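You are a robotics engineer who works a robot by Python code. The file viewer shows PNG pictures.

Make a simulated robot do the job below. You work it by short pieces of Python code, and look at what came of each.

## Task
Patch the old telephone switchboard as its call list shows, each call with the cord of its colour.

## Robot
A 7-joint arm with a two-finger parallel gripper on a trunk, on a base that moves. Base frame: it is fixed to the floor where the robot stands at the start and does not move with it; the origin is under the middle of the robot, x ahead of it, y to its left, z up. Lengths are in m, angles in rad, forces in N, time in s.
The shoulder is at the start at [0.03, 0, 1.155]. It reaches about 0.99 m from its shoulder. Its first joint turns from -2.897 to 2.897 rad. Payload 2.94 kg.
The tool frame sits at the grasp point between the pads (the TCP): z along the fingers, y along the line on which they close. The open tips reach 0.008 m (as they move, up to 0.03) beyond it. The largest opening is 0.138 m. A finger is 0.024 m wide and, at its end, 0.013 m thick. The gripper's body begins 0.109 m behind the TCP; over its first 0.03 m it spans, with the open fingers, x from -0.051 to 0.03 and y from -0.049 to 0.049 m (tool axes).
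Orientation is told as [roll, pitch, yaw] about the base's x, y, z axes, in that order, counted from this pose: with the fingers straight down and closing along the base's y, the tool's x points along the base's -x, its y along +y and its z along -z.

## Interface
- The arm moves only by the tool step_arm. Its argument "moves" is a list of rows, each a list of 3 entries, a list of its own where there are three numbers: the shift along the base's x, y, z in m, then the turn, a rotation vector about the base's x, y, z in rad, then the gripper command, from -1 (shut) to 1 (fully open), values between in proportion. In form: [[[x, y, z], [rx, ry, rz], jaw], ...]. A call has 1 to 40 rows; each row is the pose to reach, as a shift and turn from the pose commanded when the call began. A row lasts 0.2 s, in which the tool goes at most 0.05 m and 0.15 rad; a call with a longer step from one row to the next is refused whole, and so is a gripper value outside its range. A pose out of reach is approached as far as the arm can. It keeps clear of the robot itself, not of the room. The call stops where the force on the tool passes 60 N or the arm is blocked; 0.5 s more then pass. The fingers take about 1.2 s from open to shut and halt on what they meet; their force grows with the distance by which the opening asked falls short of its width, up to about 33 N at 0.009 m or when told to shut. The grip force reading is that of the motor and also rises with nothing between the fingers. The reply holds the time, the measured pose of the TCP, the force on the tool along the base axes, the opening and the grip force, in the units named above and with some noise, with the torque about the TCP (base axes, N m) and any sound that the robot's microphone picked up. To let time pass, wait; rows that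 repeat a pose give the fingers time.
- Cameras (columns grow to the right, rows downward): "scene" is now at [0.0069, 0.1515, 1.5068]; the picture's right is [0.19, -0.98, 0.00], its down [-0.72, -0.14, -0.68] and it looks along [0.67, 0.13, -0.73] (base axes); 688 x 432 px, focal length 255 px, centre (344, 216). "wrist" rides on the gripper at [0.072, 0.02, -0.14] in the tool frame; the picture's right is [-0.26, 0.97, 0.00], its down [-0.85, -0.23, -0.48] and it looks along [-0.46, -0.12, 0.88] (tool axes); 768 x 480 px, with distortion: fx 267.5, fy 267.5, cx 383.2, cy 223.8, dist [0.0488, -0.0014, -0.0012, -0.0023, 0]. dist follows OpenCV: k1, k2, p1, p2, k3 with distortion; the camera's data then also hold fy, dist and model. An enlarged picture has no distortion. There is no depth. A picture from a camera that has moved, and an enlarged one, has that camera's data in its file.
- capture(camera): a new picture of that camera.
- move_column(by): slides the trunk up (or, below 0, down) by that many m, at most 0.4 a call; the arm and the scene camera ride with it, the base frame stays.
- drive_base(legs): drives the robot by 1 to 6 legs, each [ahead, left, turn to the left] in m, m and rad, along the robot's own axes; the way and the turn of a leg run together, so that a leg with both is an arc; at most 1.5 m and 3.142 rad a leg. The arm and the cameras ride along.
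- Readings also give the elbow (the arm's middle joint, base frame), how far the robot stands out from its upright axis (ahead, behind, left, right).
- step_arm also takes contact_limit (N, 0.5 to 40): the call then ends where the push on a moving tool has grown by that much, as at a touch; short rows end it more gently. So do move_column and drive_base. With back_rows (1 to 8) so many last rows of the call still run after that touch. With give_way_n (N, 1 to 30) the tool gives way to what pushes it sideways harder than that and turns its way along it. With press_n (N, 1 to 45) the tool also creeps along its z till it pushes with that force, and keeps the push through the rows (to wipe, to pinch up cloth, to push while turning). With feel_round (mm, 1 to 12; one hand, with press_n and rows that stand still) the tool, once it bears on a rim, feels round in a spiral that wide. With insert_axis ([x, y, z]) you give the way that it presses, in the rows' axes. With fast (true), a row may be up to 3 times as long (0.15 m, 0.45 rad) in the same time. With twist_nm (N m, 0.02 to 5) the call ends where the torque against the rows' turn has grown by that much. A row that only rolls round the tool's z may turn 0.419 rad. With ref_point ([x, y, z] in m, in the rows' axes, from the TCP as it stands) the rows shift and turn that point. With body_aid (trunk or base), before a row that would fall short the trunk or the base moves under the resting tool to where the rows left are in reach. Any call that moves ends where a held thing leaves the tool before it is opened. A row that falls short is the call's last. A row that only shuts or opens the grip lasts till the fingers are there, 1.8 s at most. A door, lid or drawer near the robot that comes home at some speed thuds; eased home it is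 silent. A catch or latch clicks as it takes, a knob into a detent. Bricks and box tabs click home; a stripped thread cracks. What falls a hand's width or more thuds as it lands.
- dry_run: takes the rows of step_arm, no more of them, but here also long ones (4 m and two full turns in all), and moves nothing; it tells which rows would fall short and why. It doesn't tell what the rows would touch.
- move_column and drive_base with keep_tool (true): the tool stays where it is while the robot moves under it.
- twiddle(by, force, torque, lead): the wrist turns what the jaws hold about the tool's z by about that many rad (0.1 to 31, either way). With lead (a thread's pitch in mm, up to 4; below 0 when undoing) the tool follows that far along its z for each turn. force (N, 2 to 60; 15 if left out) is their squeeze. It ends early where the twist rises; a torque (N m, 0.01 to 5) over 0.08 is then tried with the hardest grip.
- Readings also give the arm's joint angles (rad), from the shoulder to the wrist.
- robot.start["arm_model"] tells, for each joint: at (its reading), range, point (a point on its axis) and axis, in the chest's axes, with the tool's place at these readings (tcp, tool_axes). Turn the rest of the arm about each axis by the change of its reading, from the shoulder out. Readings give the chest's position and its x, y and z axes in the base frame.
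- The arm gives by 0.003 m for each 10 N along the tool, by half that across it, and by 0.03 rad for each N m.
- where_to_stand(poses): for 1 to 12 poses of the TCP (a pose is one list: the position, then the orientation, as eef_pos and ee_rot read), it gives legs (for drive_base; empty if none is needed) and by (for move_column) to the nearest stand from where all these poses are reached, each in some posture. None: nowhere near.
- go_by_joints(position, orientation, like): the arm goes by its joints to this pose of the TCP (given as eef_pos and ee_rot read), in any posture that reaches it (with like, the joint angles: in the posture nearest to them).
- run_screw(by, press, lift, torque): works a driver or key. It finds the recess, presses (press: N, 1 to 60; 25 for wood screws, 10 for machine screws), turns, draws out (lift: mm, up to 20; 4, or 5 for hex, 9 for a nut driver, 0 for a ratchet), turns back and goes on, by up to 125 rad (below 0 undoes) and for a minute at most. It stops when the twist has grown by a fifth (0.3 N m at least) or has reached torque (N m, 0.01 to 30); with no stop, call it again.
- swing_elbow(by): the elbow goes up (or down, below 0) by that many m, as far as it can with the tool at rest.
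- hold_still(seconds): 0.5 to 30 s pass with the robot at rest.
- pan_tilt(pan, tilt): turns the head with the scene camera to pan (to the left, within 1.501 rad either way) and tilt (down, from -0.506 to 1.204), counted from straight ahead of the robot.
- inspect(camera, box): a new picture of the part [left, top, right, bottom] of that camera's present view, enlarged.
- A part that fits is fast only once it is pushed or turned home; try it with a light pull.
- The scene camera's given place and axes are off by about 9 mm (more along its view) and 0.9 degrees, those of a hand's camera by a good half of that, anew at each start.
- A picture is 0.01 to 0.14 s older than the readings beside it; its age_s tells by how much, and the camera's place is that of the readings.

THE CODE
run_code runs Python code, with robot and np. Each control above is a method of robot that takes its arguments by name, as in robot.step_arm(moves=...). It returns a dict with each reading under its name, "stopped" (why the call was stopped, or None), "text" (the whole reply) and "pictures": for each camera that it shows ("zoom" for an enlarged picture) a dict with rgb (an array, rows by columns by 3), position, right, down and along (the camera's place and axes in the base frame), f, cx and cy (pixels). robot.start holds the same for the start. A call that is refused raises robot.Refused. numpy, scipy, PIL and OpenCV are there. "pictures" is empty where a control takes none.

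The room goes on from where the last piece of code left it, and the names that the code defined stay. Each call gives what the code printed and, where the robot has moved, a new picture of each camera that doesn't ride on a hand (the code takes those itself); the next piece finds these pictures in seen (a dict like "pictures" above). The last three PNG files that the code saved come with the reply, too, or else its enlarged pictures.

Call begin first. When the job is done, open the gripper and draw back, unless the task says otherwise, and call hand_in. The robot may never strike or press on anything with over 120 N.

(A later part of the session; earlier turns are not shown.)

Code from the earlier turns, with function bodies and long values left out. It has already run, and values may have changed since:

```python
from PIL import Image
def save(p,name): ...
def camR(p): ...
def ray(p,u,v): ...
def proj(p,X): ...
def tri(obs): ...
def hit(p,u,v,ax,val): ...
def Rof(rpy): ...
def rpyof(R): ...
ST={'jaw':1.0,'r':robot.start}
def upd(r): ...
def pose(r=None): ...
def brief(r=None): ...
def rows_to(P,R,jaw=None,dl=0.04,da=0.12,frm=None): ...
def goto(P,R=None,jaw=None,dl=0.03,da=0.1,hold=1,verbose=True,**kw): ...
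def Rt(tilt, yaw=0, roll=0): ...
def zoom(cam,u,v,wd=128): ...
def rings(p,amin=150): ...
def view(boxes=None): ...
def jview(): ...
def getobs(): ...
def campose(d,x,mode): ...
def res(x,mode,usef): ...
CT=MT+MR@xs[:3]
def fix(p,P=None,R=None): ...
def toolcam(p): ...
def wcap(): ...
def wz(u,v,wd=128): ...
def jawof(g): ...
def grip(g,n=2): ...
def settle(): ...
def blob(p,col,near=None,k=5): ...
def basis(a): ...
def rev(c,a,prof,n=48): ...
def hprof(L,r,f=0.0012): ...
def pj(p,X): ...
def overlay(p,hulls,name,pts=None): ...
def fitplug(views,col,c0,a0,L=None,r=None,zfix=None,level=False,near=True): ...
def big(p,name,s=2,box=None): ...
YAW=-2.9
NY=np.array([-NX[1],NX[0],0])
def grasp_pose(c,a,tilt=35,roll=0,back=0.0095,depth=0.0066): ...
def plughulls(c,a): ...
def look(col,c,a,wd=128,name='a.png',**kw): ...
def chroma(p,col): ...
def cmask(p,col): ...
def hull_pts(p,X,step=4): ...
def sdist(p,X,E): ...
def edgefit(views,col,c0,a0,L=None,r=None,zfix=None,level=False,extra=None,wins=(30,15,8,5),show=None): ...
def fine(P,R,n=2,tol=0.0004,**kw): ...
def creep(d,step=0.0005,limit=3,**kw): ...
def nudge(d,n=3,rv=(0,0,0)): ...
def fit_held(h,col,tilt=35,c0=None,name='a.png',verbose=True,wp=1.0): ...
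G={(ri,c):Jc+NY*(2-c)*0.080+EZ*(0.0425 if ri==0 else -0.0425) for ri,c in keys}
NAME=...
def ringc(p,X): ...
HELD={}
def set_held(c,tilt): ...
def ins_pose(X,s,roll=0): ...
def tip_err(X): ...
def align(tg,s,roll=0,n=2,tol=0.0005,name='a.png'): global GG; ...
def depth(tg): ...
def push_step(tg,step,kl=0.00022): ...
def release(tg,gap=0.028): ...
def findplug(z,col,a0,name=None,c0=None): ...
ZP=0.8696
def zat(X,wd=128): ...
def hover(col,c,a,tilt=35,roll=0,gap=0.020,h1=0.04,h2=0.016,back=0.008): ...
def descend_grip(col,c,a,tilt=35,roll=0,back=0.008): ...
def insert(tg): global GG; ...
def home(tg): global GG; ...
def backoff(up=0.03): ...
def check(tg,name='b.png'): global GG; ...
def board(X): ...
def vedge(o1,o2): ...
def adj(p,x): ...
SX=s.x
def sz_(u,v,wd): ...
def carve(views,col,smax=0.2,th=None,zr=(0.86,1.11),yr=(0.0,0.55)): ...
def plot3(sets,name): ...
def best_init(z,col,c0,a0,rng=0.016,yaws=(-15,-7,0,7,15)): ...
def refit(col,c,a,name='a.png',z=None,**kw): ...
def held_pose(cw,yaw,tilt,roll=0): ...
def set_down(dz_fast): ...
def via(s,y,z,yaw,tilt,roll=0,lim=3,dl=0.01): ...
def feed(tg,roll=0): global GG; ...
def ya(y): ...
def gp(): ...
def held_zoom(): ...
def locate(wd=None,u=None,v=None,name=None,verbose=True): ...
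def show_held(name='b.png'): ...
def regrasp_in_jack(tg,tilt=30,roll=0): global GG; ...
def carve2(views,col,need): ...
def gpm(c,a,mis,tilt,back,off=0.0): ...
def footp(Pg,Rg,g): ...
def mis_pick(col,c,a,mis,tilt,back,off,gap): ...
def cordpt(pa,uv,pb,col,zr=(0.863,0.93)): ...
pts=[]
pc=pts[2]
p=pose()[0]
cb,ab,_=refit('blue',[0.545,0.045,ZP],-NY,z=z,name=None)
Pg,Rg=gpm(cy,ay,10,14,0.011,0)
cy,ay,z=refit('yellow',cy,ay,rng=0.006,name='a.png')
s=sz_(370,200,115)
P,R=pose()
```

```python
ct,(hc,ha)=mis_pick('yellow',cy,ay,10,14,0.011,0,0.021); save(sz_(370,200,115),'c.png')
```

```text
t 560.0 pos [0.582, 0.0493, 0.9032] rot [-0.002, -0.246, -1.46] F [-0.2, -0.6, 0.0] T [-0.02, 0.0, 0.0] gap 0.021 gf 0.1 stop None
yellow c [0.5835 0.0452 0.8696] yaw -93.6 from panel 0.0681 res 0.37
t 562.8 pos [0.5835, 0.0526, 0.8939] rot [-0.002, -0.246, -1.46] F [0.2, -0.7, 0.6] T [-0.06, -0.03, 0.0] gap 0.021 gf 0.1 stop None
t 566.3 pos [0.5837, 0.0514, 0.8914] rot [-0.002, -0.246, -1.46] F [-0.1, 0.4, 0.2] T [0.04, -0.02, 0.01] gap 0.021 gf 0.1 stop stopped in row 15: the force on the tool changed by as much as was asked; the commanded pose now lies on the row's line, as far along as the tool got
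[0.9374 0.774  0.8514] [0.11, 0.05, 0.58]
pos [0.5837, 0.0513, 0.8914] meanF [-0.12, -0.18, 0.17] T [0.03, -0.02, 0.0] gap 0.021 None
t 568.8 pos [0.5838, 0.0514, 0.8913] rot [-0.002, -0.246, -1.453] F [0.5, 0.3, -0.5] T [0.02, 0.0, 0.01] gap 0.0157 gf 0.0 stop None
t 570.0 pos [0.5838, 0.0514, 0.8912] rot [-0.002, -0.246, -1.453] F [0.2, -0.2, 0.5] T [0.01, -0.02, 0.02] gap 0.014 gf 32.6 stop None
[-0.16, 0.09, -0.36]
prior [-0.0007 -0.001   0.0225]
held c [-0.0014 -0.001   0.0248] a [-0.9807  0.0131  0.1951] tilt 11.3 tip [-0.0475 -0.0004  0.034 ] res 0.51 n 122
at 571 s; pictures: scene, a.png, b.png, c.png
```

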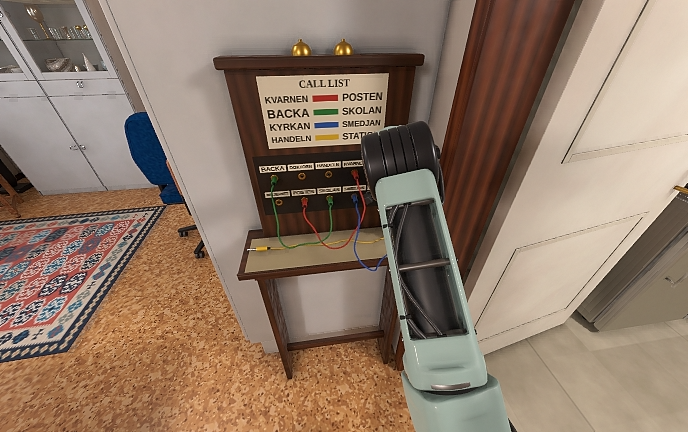

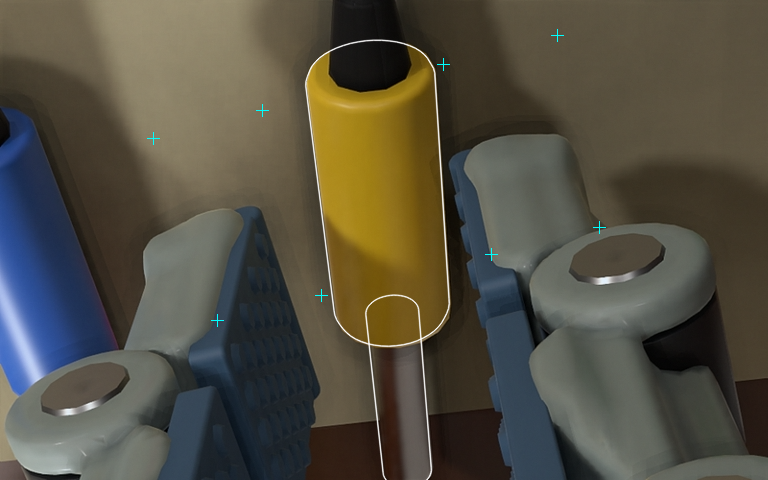

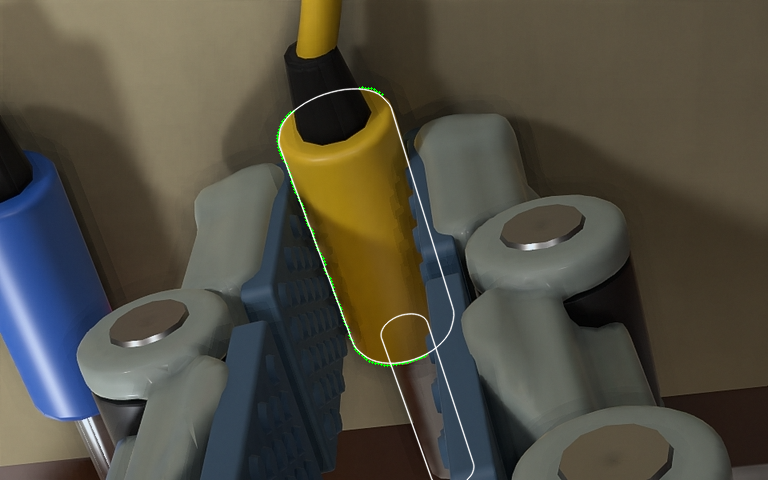

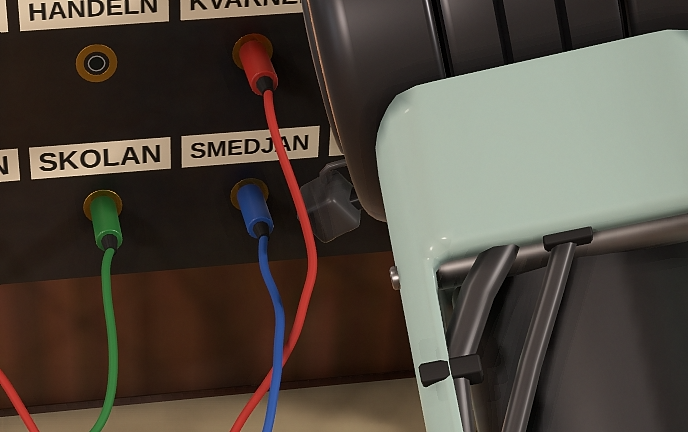

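```python
def held_zoom(): return wz(385,205 if HELD['tilt']>30 else 212 if HELD['tilt']>18 else 218,144)
set_held([-0.0008,-0.0008,0.0232],14); tg=NAME['STATION']
via(0.07,0.047,0.893,-83,4,dl=0.005); via(0.085,0.07,0.92,-45,6); via(0.085,0.10,0.97,-10,14)
P,R=ins_pose(G[tg],0.025); r=goto(P,R,dl=0.008,contact_limit=3); settle()
GG=locate(name='a.png'); tip_err(GG[tg]); fit_held(held_zoom(),'yellow',tilt=14,c0=HELD['c'],name='b.png'); show_held('b.png'); save(sz_(320,225,200),'c.png')
```

```text
t 572.0 pos [0.5823, 0.0487, 0.9168] rot [-0.004, -0.067, -1.453] F [-0.4, 0.3, -0.9] T [0.01, -0.01, 0.0] gap 0.014 gf 32.7 stop None
t 574.9 pos [0.5646, 0.0716, 0.9432] rot [0.002, -0.102, -0.781] F [-0.5, 0.4, -0.1] T [0.04, -0.02, -0.03] gap 0.014 gf 32.8 stop None
t 577.8 pos [0.5634, 0.1029, 0.9906] rot [0.0, -0.245, -0.172] F [-0.9, 0.9, -0.7] T [0.0, 0.04, 0.02] gap 0.014 gf 32.8 stop None
t 579.6 pos [0.5773, 0.1158, 1.0196] rot [0.0, -0.245, -0.058] F [-0.1, -0.4, -0.1] T [0.0, -0.01, -0.01] gap 0.014 gf 33.0 stop None
edges [ 0  0 58 46 62  0 49 47 46 28] shift mm [ 0.09 -0.27 -0.62] rot [0.0022 0.0041 0.0005] res px 0.49
tip: out 24.4 left 0.4 up 1.2 mm; axis left -0.4 up 0.0 deg
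held c [-0.0029 -0.0011  0.0286] a [-0.9942  0.0542  0.0927] tilt 5.3 tip [-0.0497  0.0014  0.0329] res 0.49 n 103
at 580 s; pictures: scene, a.png, b.png, c.png
```

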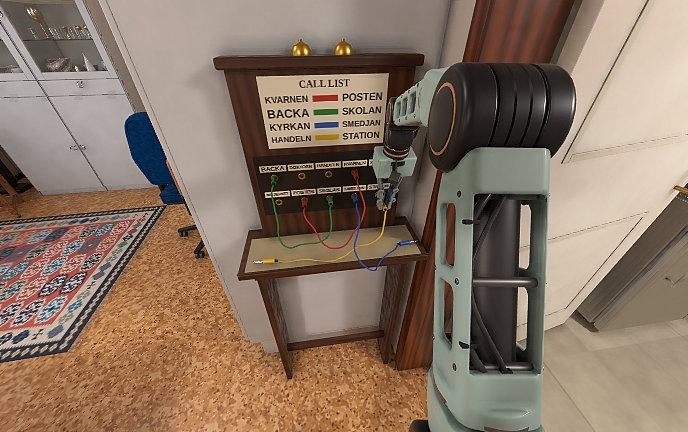

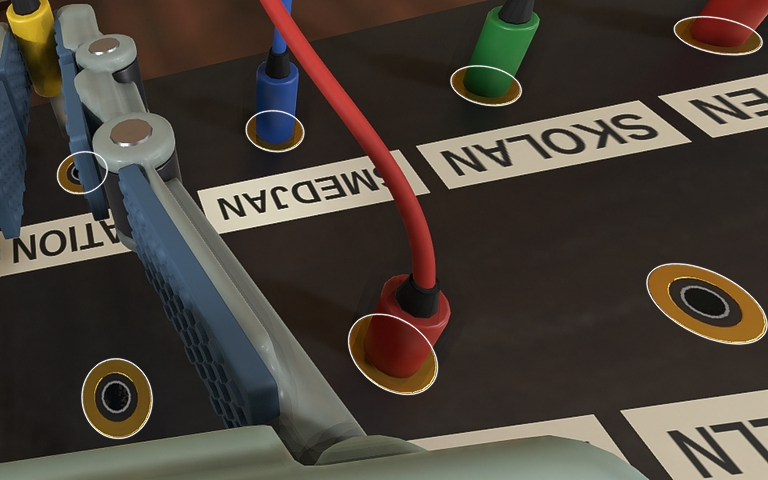

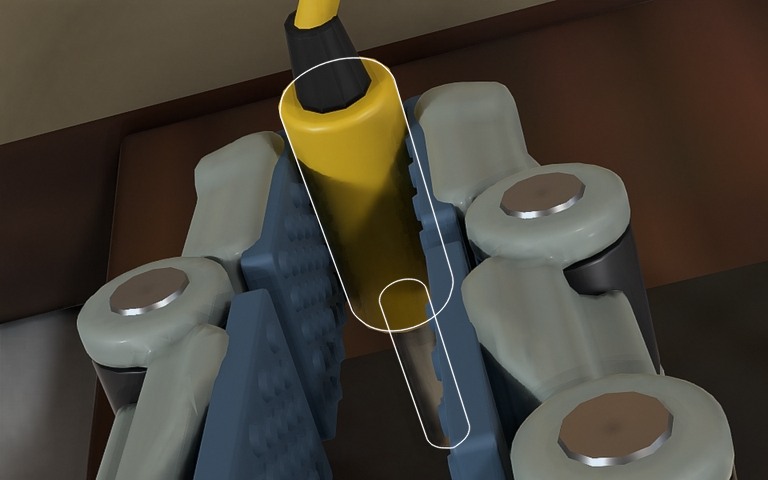

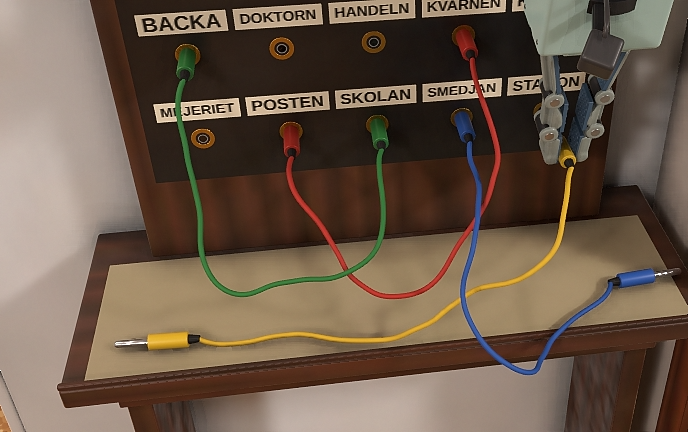

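```python
dd=feed(tg)
if dd>0.004:
    for i in range(8):
        f=push_step(tg,0.0025)
        if depth(tg)>0.018 or f>6: break
    GG=locate(); tip_err(GG[tg]); save(held_zoom(),'c.png')
```

```text
edges [ 0  0  0 45 64  0  0 48 47 27] shift mm [-0.08  0.13 -0.18] rot [0.001  0.001  0.0011] res px 0.49
tip: out 4.7 left 0.2 up 0.9 mm; axis left 0.1 up 0.3 deg
tip: out 4.7 left 0.2 up 0.9 mm; axis left 0.1 up 0.3 deg
pos [0.5986, 0.1139, 1.0181] meanF [-0.15, -0.49, 0.12] T [0.0, -0.05, 0.0] gap 0.014 None
edges [ 0  0  0 46 64  0  0 45 47 27] shift mm [-0.95  0.05 -0.1 ] rot [0.001  0.0009 0.0012] res px 0.50
tip: out 2.2 left -0.2 up -0.6 mm; axis left 0.1 up 0.3 deg
pos [0.5994, 0.1129, 1.0178] meanF [0.07, 0.43, -0.25] T [0.0, 0.01, -0.01] gap 0.014 None
edges [ 0  0  0 45 64  0  0 46 45 27] shift mm [-0.19 -0.97 -1.37] rot [0.0011 0.0016 0.0009] res px 0.49
tip: out 2.1 left -0.2 up 0.3 mm; axis left 0.1 up 0.3 deg
tip: out 2.1 left -0.2 up 0.3 mm; axis left 0.1 up 0.3 deg
depth -0.9 Fax 0.1 Fleft 0.3 Fup -0.4 gap 0.0140 [0.04, 0.01, -0.05] None []
depth 0.9 Fax 0.1 Fleft -0.2 Fup -0.1 gap 0.0140 [0.0, -0.04, -0.02] None []
depth 0.6 Fax 1.0 Fleft -0.3 Fup 0.3 gap 0.0140 [-0.01, 0.0, -0.02] None []
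depth 2.1 Fax 2.0 Fleft -0.4 Fup 0.6 gap 0.0140 [-0.02, 0.02, 0.0] None []
depth 4.8 Fax 1.0 Fleft 0.0 Fup 1.7 gap 0.0140 [-0.03, -0.06, -0.02] None []
depth 6.4 Fax -0.2 Fleft 0.2 Fup 0.1 gap 0.0140 [0.07, -0.07, 0.02] None []
edges [ 0  0  0 46 64  0  0 46 46 26] shift mm [-0.55 -0.7   0.34] rot [0.0019 0.0017 0.0021] res px 0.50
tip: out -6.6 left -0.7 up 0.4 mm; axis left 0.1 up 0.3 deg
depth 8.3 Fax 0.2 Fleft 0.6 Fup 0.3 gap 0.0140 [0.02, -0.05, -0.04] None []
depth 12.6 Fax 2.7 Fleft -0.3 Fup 0.2 gap 0.0140 [0.06, 0.05, -0.01] None []
depth 13.6 Fax 2.7 Fleft 0.1 Fup 0.1 gap 0.0140 [0.0, 0.08, -0.03] None []
depth 14.7 Fax 2.5 Fleft 0.3 Fup -1.1 gap 0.0140 [0.04, 0.1, 0.01] None []
depth 17.0 Fax 3.1 Fleft -1.1 Fup 0.8 gap 0.0140 [-0.02, 0.05, -0.03] None []
depth 18.4 Fax 7.6 Fleft -1.5 Fup 1.7 gap 0.0140 [-0.03, 0.07, -0.09] None []
edges [ 0  0  0 44 57  0  0 46 39 24] shift mm [-0.91 -0.86  1.13] rot [0.0023 0.0032 0.0003] res px 0.51
tip: out -19.1 left -0.6 up 0.5 mm; axis left -0.2 up -0.1 deg
at 599 s; pictures: scene, a.png, b.png, c.png
```

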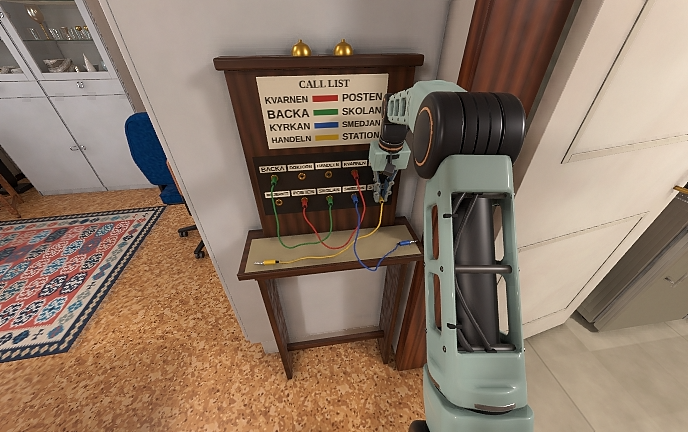

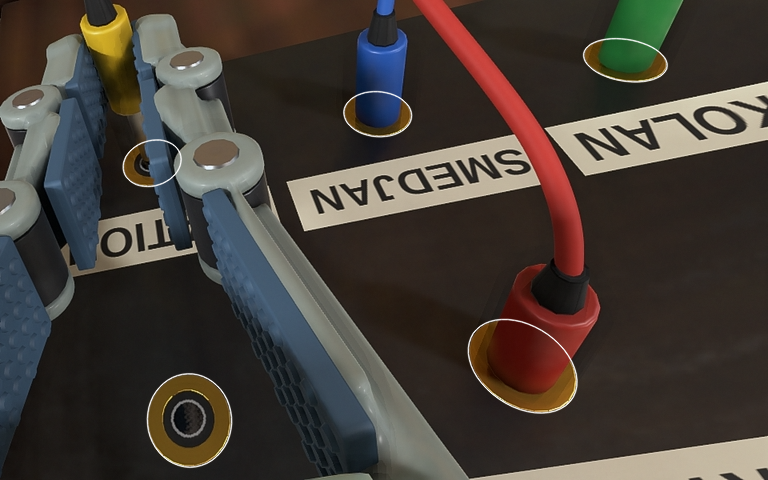

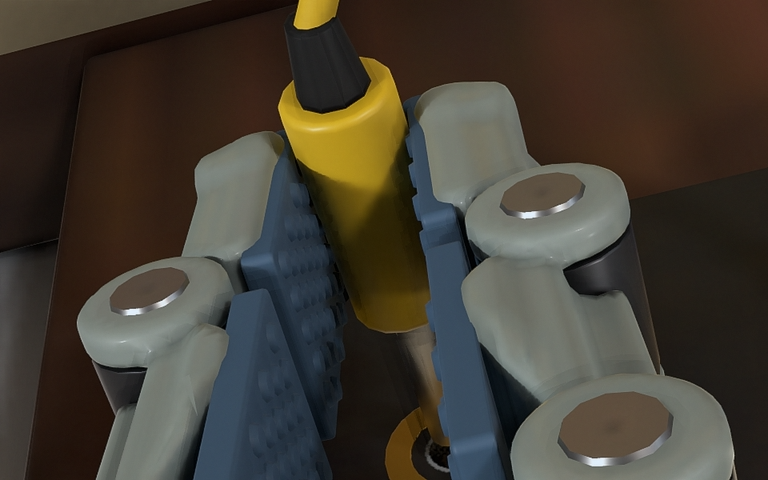

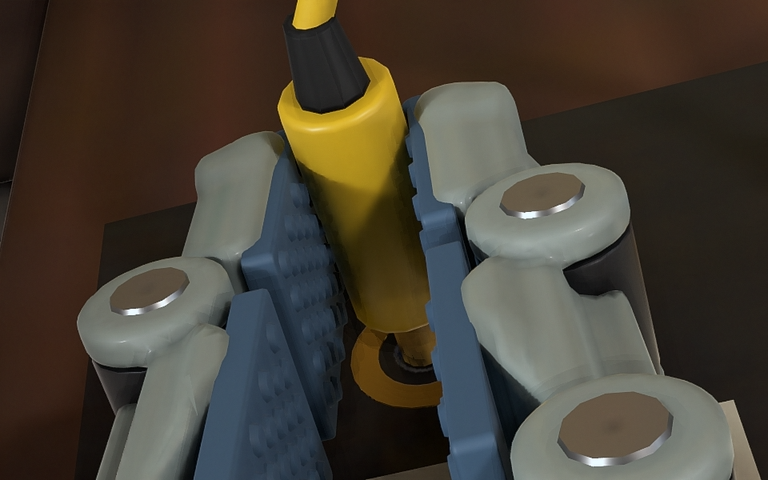

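```python
regrasp_in_jack(tg,28)
dd=home(tg)
if dd>0.0282:
    release(tg,0.024); backoff(); check(tg); save(sz_(335,225,200),'a.png')
```

```text
depth 19.2 Fax -1.8 Fleft -2.2 Fup -1.1 gap 0.0140 [-0.02, 0.02, -0.09] None []
t 601.3 pos [0.6199, 0.1133, 1.0179] rot [-0.001, -0.251, -0.044] F [0.4, 0.5, -0.1] T [0.03, 0.01, 0.04] gap 0.0199 gf 0.0 stop None
edges [ 0  0  0 44 63  0  0 45 40 32] shift mm [ 0.11 -0.69 -1.44] rot [0.003  0.0046 0.0004] res px 0.50
t 604.0 pos [0.6159, 0.1108, 1.0182] rot [0.004, -0.489, -0.054] F [-0.4, 0.0, 0.2] T [0.03, 0.02, -0.01] gap 0.0199 gf 0.0 stop None
edges [ 0  0 44 47 64  0 21 47 45 24] shift mm [ 0.6  -0.77  0.71] rot [-0.0009 -0.0002  0.0005] res px 0.49
in tool [-0.0009  0.0005  0.0235]
pos [0.6139, 0.1126, 1.0177] meanF [-0.23, 0.28, 0.21] T [-0.04, -0.05, 0.01] gap 0.0199 None
edges [ 0  0 46 47 64  0 18 47 46 25] shift mm [-1.2  -0.83  0.52] rot [-0.0011  0.      0.0004] res px 0.49
in tool [-0.0013 -0.001   0.0234]
t 606.9 pos [0.6139, 0.1125, 1.0176] rot [0.007, -0.487, -0.055] F [-0.7, -0.6, -0.1] T [0.01, 0.01, -0.03] gap 0.0141 gf 32.7 stop None
[-0.06, -0.41, -0.46]
edges [ 0  0 46 46 64  0 17 48 47 24] shift mm [-1.42 -0.81  0.82] rot [0.0015 0.0017 0.0022] res px 0.49
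tip: out -19.0 left -0.2 up -0.1 mm; axis left -0.1 up -0.1 deg
depth 20.1 Fax 6.2 Fleft 2.3 Fup 1.1 gap 0.0141 [0.03, 0.03, 0.08] None []
depth 21.5 Fax 10.8 Fleft 0.2 Fup 2.5 gap 0.0141 [0.0, 0.13, -0.03] None []
depth 24.6 Fax 8.5 Fleft 1.2 Fup 0.8 gap 0.0141 [0.01, 0.19, 0.05] None []
depth 28.0 Fax 7.7 Fleft -0.1 Fup 0.4 gap 0.0141 [0.02, 0.2, -0.04] None []
depth 29.8 Fax 8.3 Fleft -0.5 Fup 0.2 gap 0.0141 [0.01, 0.27, -0.02] None ['heard: snap']
depth 30.7 Fax 10.4 Fleft -1.0 Fup -0.3 gap 0.0141 [0.0, 0.26, -0.06] None []
depth 30.8 Fax 15.5 Fleft 0.5 Fup 1.2 gap 0.0141 [0.04, 0.3, 0.0] None []
edges [ 0  0  0 46 56  0  0 48 43  8] shift mm [-0.52 -1.66  1.22] rot [ 0.0003  0.0038 -0.0003] res px 0.51
tip: out -30.4 left -0.5 up -0.8 mm; axis left -0.1 up -1.0 deg
depth 30.3 Fax 6.4 Fleft -0.5 Fup 0.6 gap 0.0141 [0.01, 0.19, 0.01] None []
depth 30.4 Fax 2.7 Fleft 0.0 Fup 0.3 gap 0.0141 [-0.01, 0.07, -0.02] None []
depth 30.3 Fax 0.6 Fleft 0.2 Fup -2.1 gap 0.0141 [-0.01, 0.13, -0.08] None []
t 621.6 pos [0.6253, 0.1116, 1.0178] rot [0.005, -0.489, -0.054] F [0.6, -0.6, 0.1] T [0.01, -0.01, -0.01] gap 0.0236 gf 0.1 stop None
t 623.6 pos [0.6059, 0.1117, 1.0448] rot [0.004, -0.491, -0.054] F [1.1, 0.8, -0.7] T [0.02, 0.05, 0.0] gap 0.0236 gf 0.1 stop None
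t 625.0 pos [0.5556, 0.1138, 1.0555] rot [0.004, -0.491, -0.054] F [0.1, -0.4, -0.6] T [-0.04, -0.02, -0.01] gap 0.0236 gf 0.1 stop None
edges [ 0  0 64 47 64  0 16 48 41 29] shift mm [-1.32 -1.17  0.38] rot [0.0002 0.0051 0.0021] res px 0.49
at 625 s; pictures: scene, c.png, b.png, a.png
```

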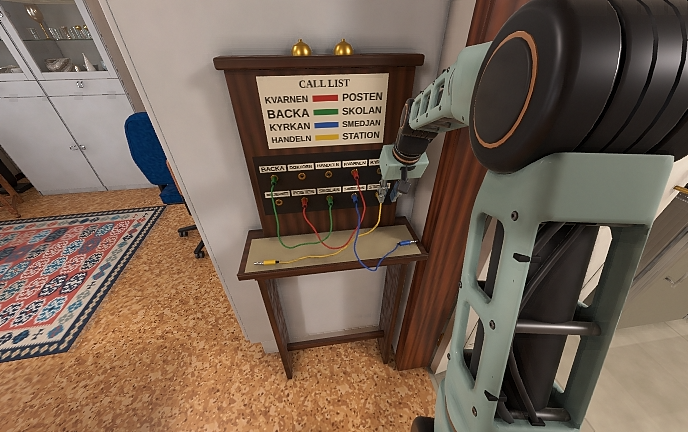

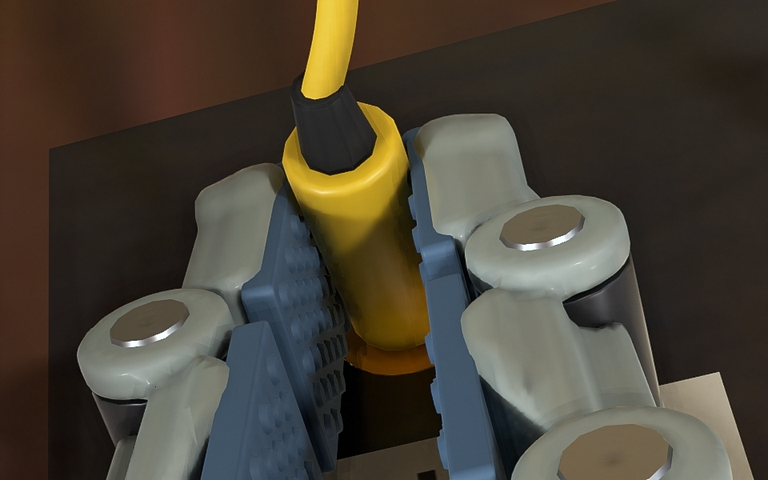

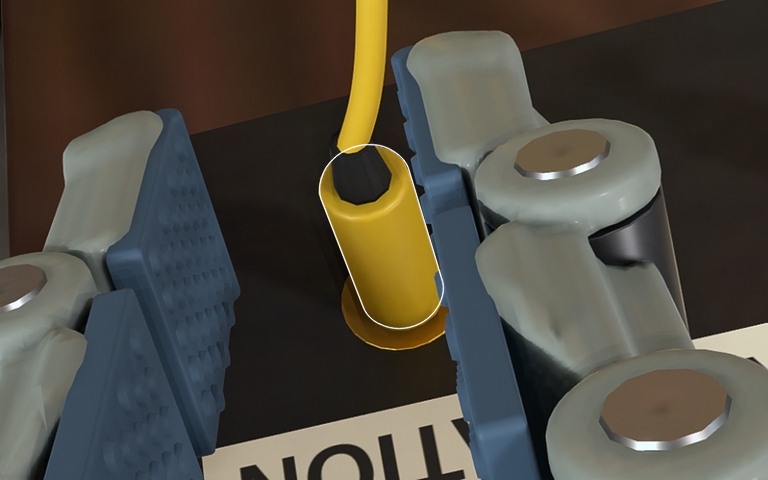

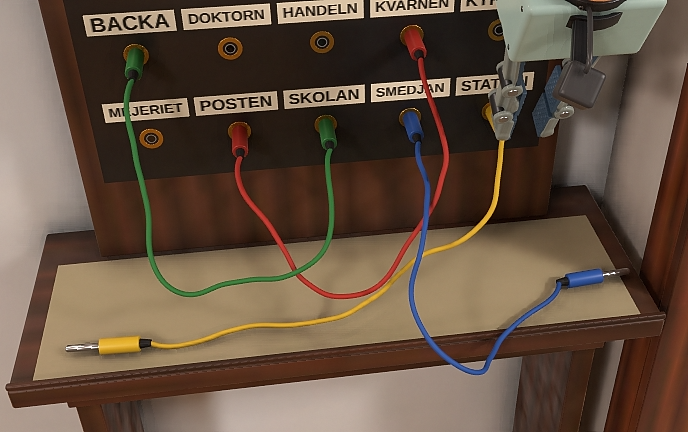

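```python
cb=np.array([0.543,0.042,ZP]); ab=ya(-87)
goto([0.49,0.09,1.04],Rt(15,-25),dl=0.012,contact_limit=3)
Pg,Rg=gpm(cb,ab,12,20,0.011,0); r=goto([0.51,0.065,0.96],Rt(12,-65),dl=0.01,da=0.06,contact_limit=3)
r=goto(Pg+[-0.002,0,0.032],Rg,dl=0.005,da=0.04,contact_limit=2.5); settle()
cb,ab,z=refit('blue',cb,ab,rng=0.008,name=None); Pg,Rg=gpm(cb,ab,12,20,0.011,0); overlay(z,plughulls(cb,ab),'a.png',footp(Pg,Rg,0.0236))
save(sz_(375,215,150),'b.png'); save(wcap(),'c.png')
```

```text
t 628.9 pos [0.4893, 0.0918, 1.0403] rot [-0.001, -0.258, -0.439] F [-0.5, 0.4, -0.2] T [0.02, 0.03, 0.03] gap 0.0236 gf 0.1 stop None
t 632.8 pos [0.5099, 0.0648, 0.9581] rot [0.0, -0.214, -1.129] F [0.1, 0.2, 1.1] T [-0.02, 0.01, 0.02] gap 0.0236 gf 0.0 stop None
t 635.5 pos [0.5388, 0.0506, 0.923] rot [-0.001, -0.344, -1.312] F [-0.1, -0.2, -0.4] T [0.0, 0.0, 0.0] gap 0.0236 gf 0.0 stop None
blue c [0.5417 0.0447 0.8696] yaw -88.4 from panel 0.1098 res 0.80
at 636 s; pictures: scene, a.png, b.png, c.png
```

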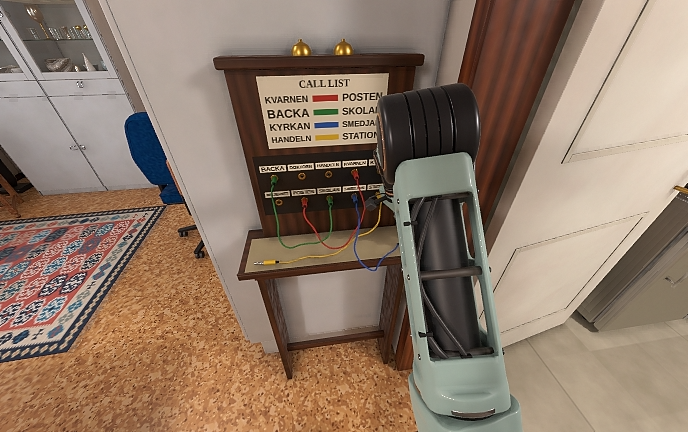

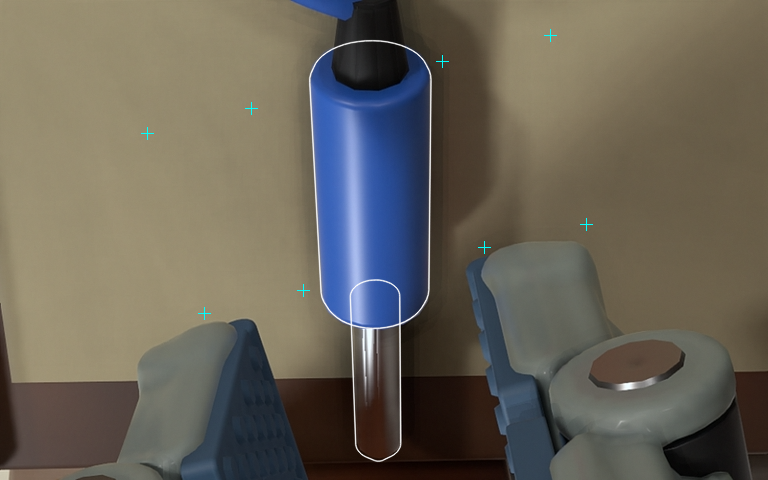

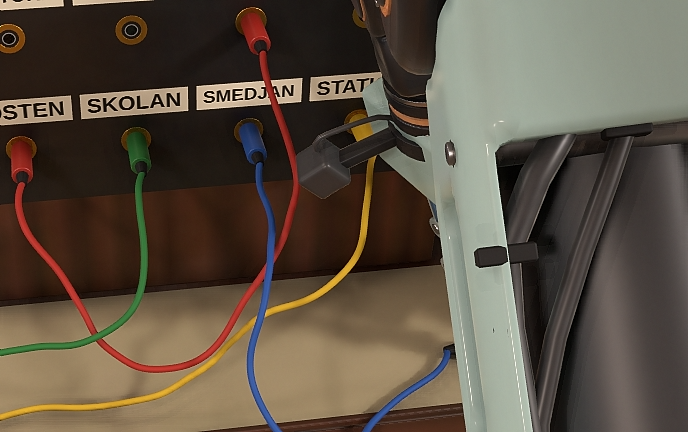

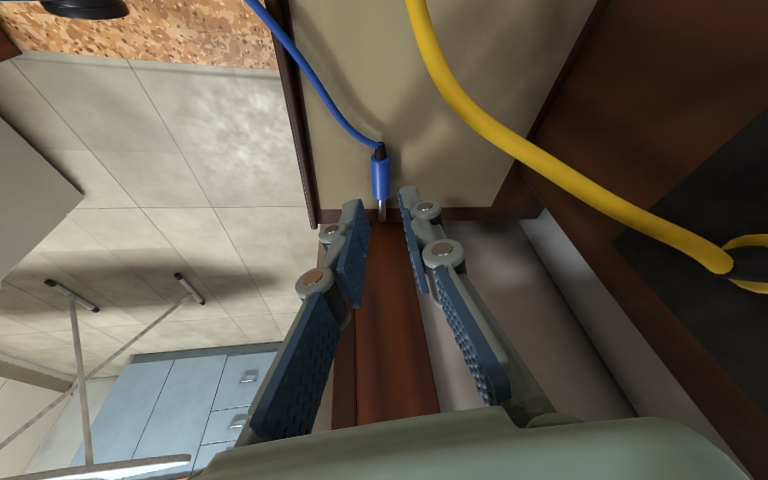

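```python
ct,(hc,ha)=mis_pick('blue',cb,ab,12,20,0.011,0,0.0236)
set_held((ct+hc)/2*[1,0,1]+[0,-0.0007,0],20.0); tg=NAME['KYRKAN']
via(0.115,0.048,0.895,-72,12,dl=0.005); via(0.135,0.075,0.93,-40,14); via(0.15,0.095,1.0,-10,20); via(0.13,0.11,1.07,YAW,20)
P,R=ins_pose(G[tg],0.025); r=goto(P,R,dl=0.008,contact_limit=3); settle()
GG=locate(name='a.png'); tip_err(GG[tg]); fit_held(held_zoom(),'blue',tilt=20,c0=HELD['c'],name='b.png'); show_held('b.png'); save(sz_(330,225,200),'c.png')
```

```text
t 637.6 pos [0.5402, 0.0528, 0.9074] rot [0.001, -0.346, -1.328] F [0.5, 0.1, -0.7] T [0.01, 0.02, -0.01] gap 0.0236 gf 0.1 stop None
blue c [0.5415 0.0453 0.8696] yaw -88.5 from panel 0.1101 res 0.93
t 641.3 pos [0.5404, 0.054, 0.8925] rot [0.001, -0.346, -1.328] F [0.3, 0.1, -0.2] T [-0.01, 0.01, -0.03] gap 0.0236 gf 0.2 stop None
t 643.9 pos [0.5404, 0.0542, 0.8925] rot [0.001, -0.344, -1.328] F [0.4, 0.1, 0.0] T [0.0, 0.02, 0.02] gap 0.0236 gf 0.0 stop stopped in row 10: the force on the tool changed by as much as was asked; the commanded pose now lies on the row's line, as far along as the tool got
[1.0901 0.7596 1.5276] [-0.2, -0.1, 0.13]
pos [0.5405, 0.0541, 0.8925] meanF [0.28, 0.57, 0.23] T [0.02, 0.01, 0.0] gap 0.0236 None
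t 646.3 pos [0.5402, 0.0538, 0.8926] rot [-0.002, -0.352, -1.335] F [0.8, 0.2, 0.0] T [0.02, -0.01, -0.02] gap 0.0155 gf 0.1 stop None
t 647.5 pos [0.5402, 0.0537, 0.8926] rot [-0.002, -0.352, -1.335] F [1.7, 0.3, -0.3] T [-0.04, -0.01, 0.01] gap 0.014 gf 32.6 stop None
[-0.02, 0.14, 0.4]
prior [-0.     -0.0007  0.0245]
held c [-0.007  -0.0016  0.0335] a [-0.9778  0.0331  0.2067] tilt 11.9 tip [-0.0529 -0.0001  0.0432] res 0.43 n 85
t 650.0 pos [0.5332, 0.0576, 0.9218] rot [-0.001, -0.207, -1.252] F [-0.2, 0.1, 0.3] T [0.04, 0.0, 0.0] gap 0.014 gf 32.9 stop None
t 652.4 pos [0.5122, 0.0819, 0.9566] rot [0.007, -0.247, -0.702] F [0.1, 0.1, -0.3] T [0.0, -0.03, 0.01] gap 0.014 gf 32.8 stop None
t 655.8 pos [0.4895, 0.0984, 1.0285] rot [-0.007, -0.35, -0.173] F [0.7, -0.4, -0.7] T [-0.05, -0.01, 0.02] gap 0.014 gf 33.0 stop None
t 659.1 pos [0.5102, 0.1092, 1.0945] rot [0.003, -0.347, -0.049] F [0.6, 0.0, -0.4] T [-0.01, 0.0, 0.01] gap 0.014 gf 32.3 stop None
t 662.0 pos [0.5717, 0.1172, 1.1079] rot [0.001, -0.347, -0.047] F [-0.5, 0.7, -0.6] T [0.02, -0.05, -0.04] gap 0.014 gf 33.1 stop None
edges [ 0  0 64 48 29  0  9 48 40  0] shift mm [-0.69  0.16  0.09] rot [0.0018 0.0006 0.002 ] res px 0.26
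tip: out 23.2 left 1.8 up 0.3 mm; axis left 0.2 up 0.1 deg
held c [-0.0033 -0.0007  0.025 ] a [-0.9409  0.0153  0.3384] tilt 19.8 tip [-0.0476  0.      0.0409] res 0.52 n 69
at 663 s; pictures: scene, a.png, b.png, c.png
```

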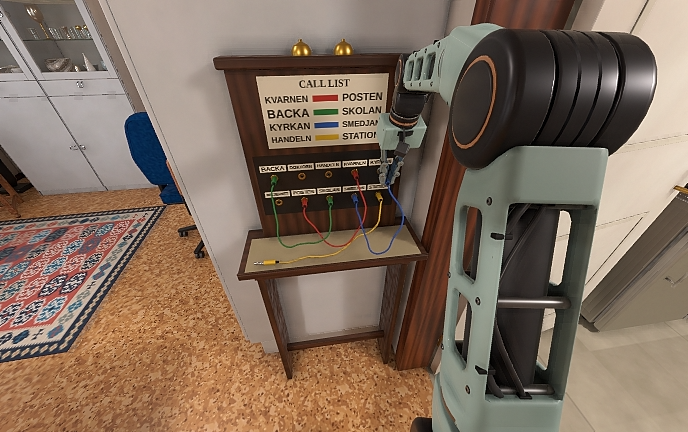

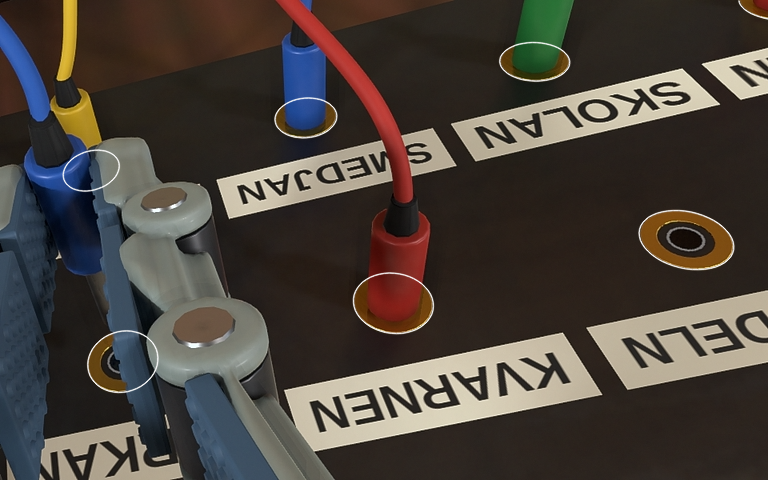

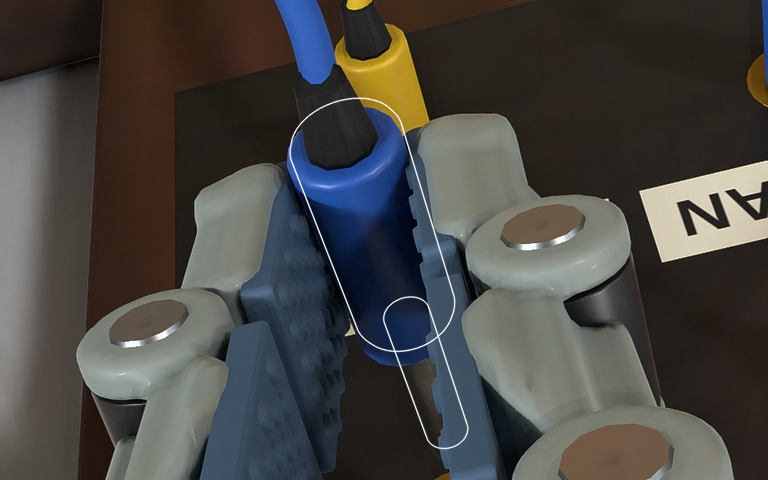

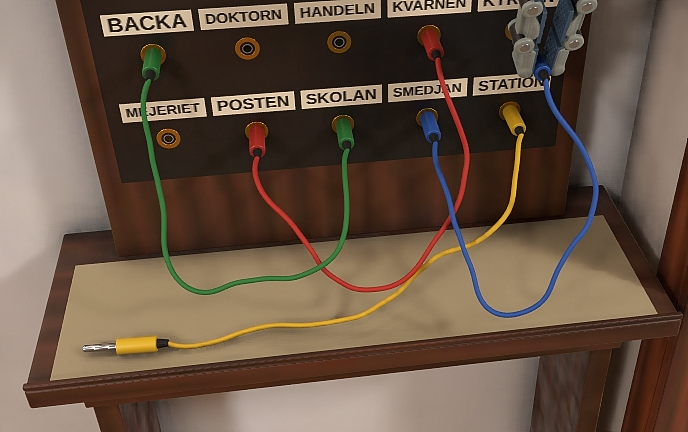

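```python
set_held([-0.0033,-0.0007,0.025],20); HELD['tip'][1]+=0.0003
show_held('d.png')
dd=feed(tg); Image.open('d.png').save('a.png')
```

```text
edges [ 0  0 64 48 25  0 23 46 38 15] shift mm [-2.   -0.52  0.59] rot [0.0014 0.0032 0.0028] res px 0.49
tip: out 4.4 left -0.5 up 0.3 mm; axis left -0.3 up -0.1 deg
tip: out 4.4 left -0.5 up 0.3 mm; axis left -0.3 up -0.1 deg
pos [0.5935, 0.1133, 1.1039] meanF [0.15, -0.09, -0.52] T [-0.03, -0.02, -0.04] gap 0.014 None
edges [ 0  0 64 47 25  0 23 46 38 17] shift mm [-0.77 -0.16  0.4 ] rot [0.0004 0.0025 0.0007] res px 0.48
tip: out 2.4 left -0.8 up -0.8 mm; axis left -0.3 up -0.1 deg
pos [0.5942, 0.1155, 1.1058] meanF [-0.5, 0.06, -0.4] T [0.01, 0.0, -0.02] gap 0.014 None
edges [ 0  0 64 48 28  0 21 45 38 20] shift mm [-0.87  0.35  0.71] rot [0.0022 0.0013 0.0035] res px 0.49
tip: out 2.0 left 1.2 up 1.1 mm; axis left -0.2 up -0.0 deg
pos [0.5955, 0.1139, 1.1044] meanF [0.03, 0.1, -0.05] T [0.01, 0.02, -0.01] gap 0.014 None
edges [ 0  0 64 48 26  0 22 47 39 19] shift mm [-0.36 -0.09  0.4 ] rot [0.0021 0.0017 0.0035] res px 0.49
tip: out 1.2 left 0.1 up 0.0 mm; axis left -0.2 up -0.0 deg
depth -0.7 Fax 0.3 Fleft 0.0 Fup -0.2 gap 0.0140 [0.04, 0.0, 0.0] None []
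depth 1.5 Fax 0.5 Fleft -0.1 Fup 0.1 gap 0.0140 [0.01, -0.02, 0.02] None []
depth 1.8 Fax 1.8 Fleft 0.2 Fup 0.8 gap 0.0140 [0.0, 0.02, 0.03] None []
depth 3.3 Fax 0.8 Fleft 0.1 Fup 0.9 gap 0.0140 [-0.01, -0.08, -0.02] None []
depth 3.5 Fax 0.8 Fleft 0.0 Fup 2.5 gap 0.0140 [0.01, -0.06, 0.02] None []
depth 6.8 Fax 1.1 Fleft 0.8 Fup 2.3 gap 0.0140 [0.0, -0.06, -0.01] None []
edges [ 0  0 64 47 25  0 23 48 39 32] shift mm [-0.11 -0.49  0.57] rot [ 0.0017  0.002  -0.0002] res px 0.48
tip: out -7.1 left -0.2 up 0.6 mm; axis left -0.3 up 0.2 deg
at 675 s; pictures: scene, b.png, c.png, a.png
```

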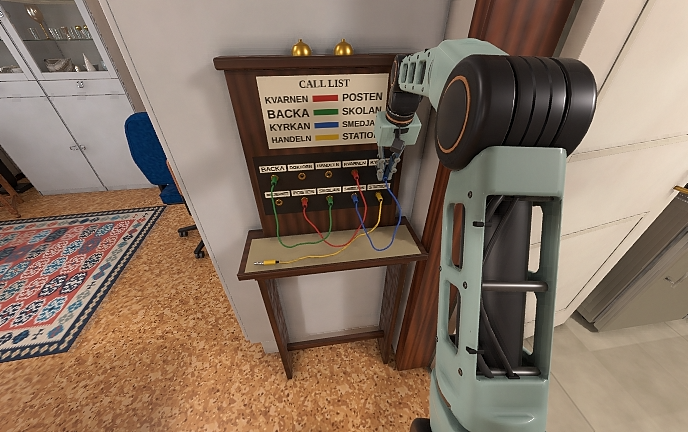

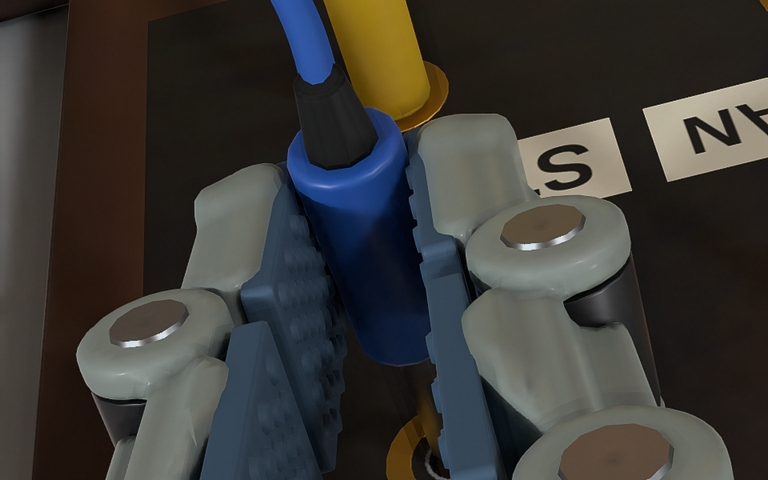

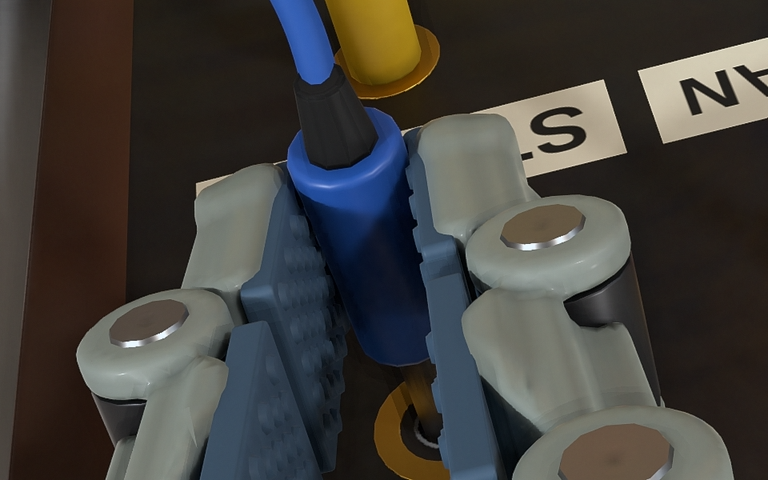

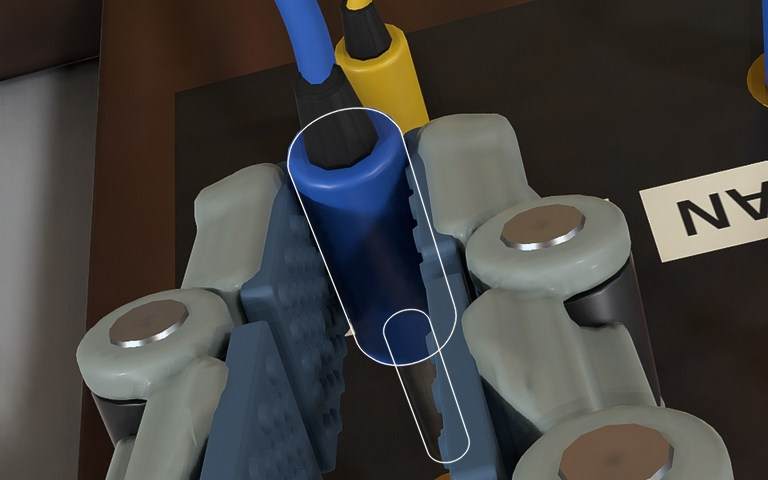

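```python
dd=home(tg)
if dd>0.028:
    release(tg,0.024); backoff(); check(tg); save(sz_(330,225,200),'a.png')
```

```text
depth 10.6 Fax 1.5 Fleft 1.1 Fup 0.5 gap 0.0140 [0.02, 0.01, 0.01] None []
depth 11.6 Fax 4.1 Fleft 0.4 Fup -0.7 gap 0.0140 [0.04, 0.1, 0.08] None []
depth 15.4 Fax 2.9 Fleft -0.0 Fup -0.8 gap 0.0140 [0.05, 0.07, 0.04] None []
depth 16.3 Fax 3.3 Fleft -0.0 Fup 1.0 gap 0.0140 [-0.03, 0.0, 0.02] None []
depth 19.5 Fax 7.3 Fleft 0.8 Fup 0.3 gap 0.0140 [0.02, 0.17, -0.01] None []
depth 19.6 Fax 11.3 Fleft 1.1 Fup 0.9 gap 0.0140 [0.07, 0.22, 0.05] None []
depth 23.1 Fax 8.1 Fleft 1.1 Fup -0.3 gap 0.0140 [0.01, 0.14, 0.04] None []
depth 26.1 Fax 8.0 Fleft 0.7 Fup 1.3 gap 0.0140 [0.08, 0.12, 0.01] None []
depth 28.1 Fax 8.4 Fleft 1.2 Fup -0.8 gap 0.0140 [0.03, 0.24, 0.03] None ['heard: snap']
depth 30.2 Fax 10.4 Fleft 0.0 Fup -0.7 gap 0.0140 [0.04, 0.21, -0.01] None []
depth 30.3 Fax 17.0 Fleft -0.6 Fup -1.0 gap 0.0140 [0.03, 0.36, 0.03] None []
edges [ 0  0 64 45  0  0 21 46 35 39] shift mm [-0.35 -1.08  0.76] rot [0.0031 0.0028 0.0013] res px 0.49
tip: out -30.2 left -0.0 up 0.3 mm; axis left -0.4 up -1.0 deg
depth 30.2 Fax 8.1 Fleft 0.9 Fup -0.4 gap 0.0140 [0.0, 0.15, 0.02] None []
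depth 30.0 Fax 0.6 Fleft -3.1 Fup -0.1 gap 0.0140 [-0.05, 0.06, -0.1] None []
t 693.6 pos [0.626, 0.1125, 1.104] rot [-0.006, -0.349, -0.05] F [0.4, 0.5, -0.7] T [-0.01, 0.03, 0.01] gap 0.0235 gf 0.1 stop None
t 695.4 pos [0.6097, 0.1137, 1.135] rot [-0.006, -0.349, -0.05] F [0.4, 0.5, 0.2] T [-0.05, -0.01, -0.01] gap 0.0235 gf 0.1 stop None
t 696.6 pos [0.5613, 0.1163, 1.1418] rot [-0.006, -0.351, -0.051] F [0.5, 0.1, 1.0] T [0.0, 0.02, 0.0] gap 0.0235 gf 0.1 stop None
edges [ 0  0 64 47 24  0 11 47 38 37] shift mm [ 0.85  0.34 -0.2 ] rot [0.0004 0.002  0.0008] res px 0.46
at 697 s; pictures: scene, c.png, b.png, a.png
```

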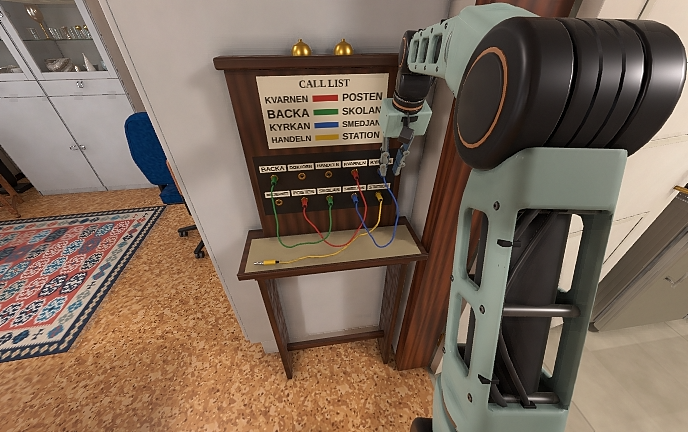

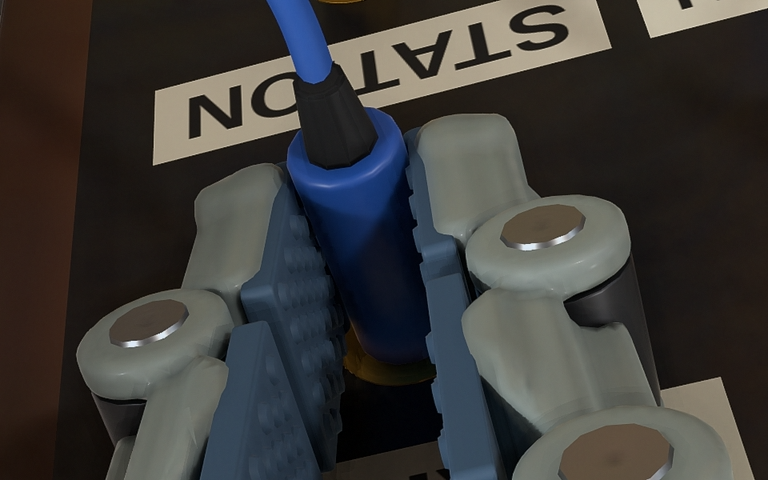

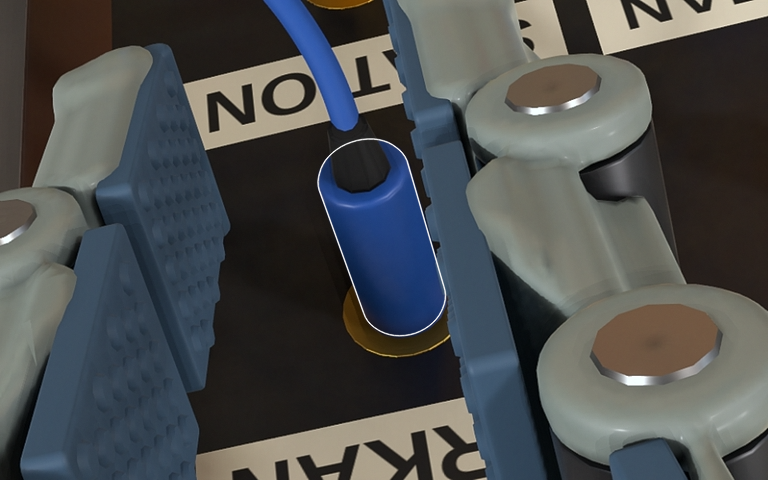

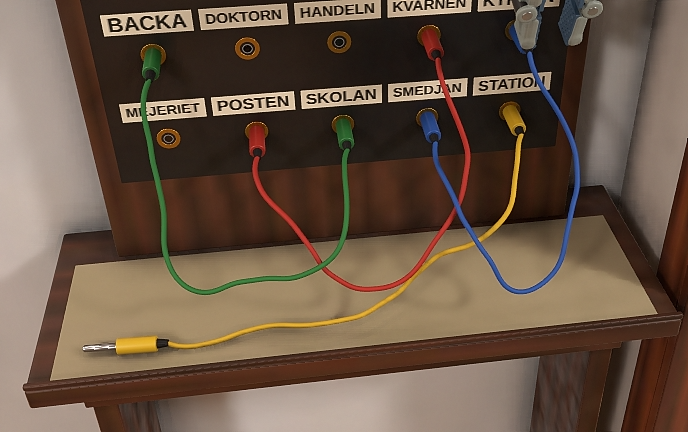

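```python
cy=hit(adj(seen['scene'],SX),269.5,262.5,2,ZP); print(cy,board(cy))
goto([0.46,0.25,1.12],Rt(18,10),dl=0.025); goto([0.45,0.45,1.06],Rt(14,50),dl=0.025); grip(0.021)
Pg,Rg=gpm(cy,NY,-8,14,0.011,0)
goto(Pg+[-0.03,0.03,0.08],Rg,dl=0.012,da=0.07,contact_limit=3); r=goto(Pg+[-0.008,0.012,0.035],Rg,dl=0.008,contact_limit=3); settle()
cy,ay,z=refit('yellow',cy,NY,rng=0.01,name=None); Pg,Rg=gpm(cy,ay,-8,14,0.011,0)
overlay(z,plughulls(cy,ay),'a.png',footp(Pg,Rg,0.021)); save(sz_(285,220,150),'b.png'); save(wcap(),'c.png'); print(ST['r']['joint angles'],ST['r']['elbow'])
```

```text
[0.5415 0.4755 0.8696] [0.1318 0.4755 0.8696]
t 699.0 pos [0.4606, 0.2492, 1.1196] rot [-0.001, -0.316, 0.172] F [-0.2, -0.3, -0.2] T [0.01, 0.01, 0.01] gap 0.0235 gf 0.2 stop None
t 701.5 pos [0.4484, 0.4502, 1.0613] rot [0.001, -0.241, 0.873] F [0.0, -0.1, 0.4] T [-0.02, 0.01, -0.01] gap 0.0235 gf 0.1 stop None
t 702.0 pos [0.4483, 0.4502, 1.0611] rot [0.003, -0.243, 0.873] F [-0.6, 0.3, 0.4] T [-0.03, -0.02, -0.01] gap 0.021 gf 0.0 stop None
t 707.5 pos [0.5114, 0.5007, 0.9704] rot [0.001, -0.242, 1.377] F [0.6, 0.4, 0.5] T [0.0, -0.03, 0.01] gap 0.021 gf 0.0 stop None
t 710.0 pos [0.5337, 0.4819, 0.9275] rot [0.002, -0.244, 1.384] F [0.0, 0.2, -0.3] T [-0.02, 0.05, 0.02] gap 0.021 gf 0.0 stop None
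yellow c [0.5448 0.4768 0.8696] yaw 84.3 from panel 0.1285 res 0.32
[-0.019, 0.675, 0.49, 1.438, -0.117, 0.956, -0.93] [0.2364, 0.2528, 1.3187]
at 710 s; pictures: scene, a.png, b.png, c.png
```

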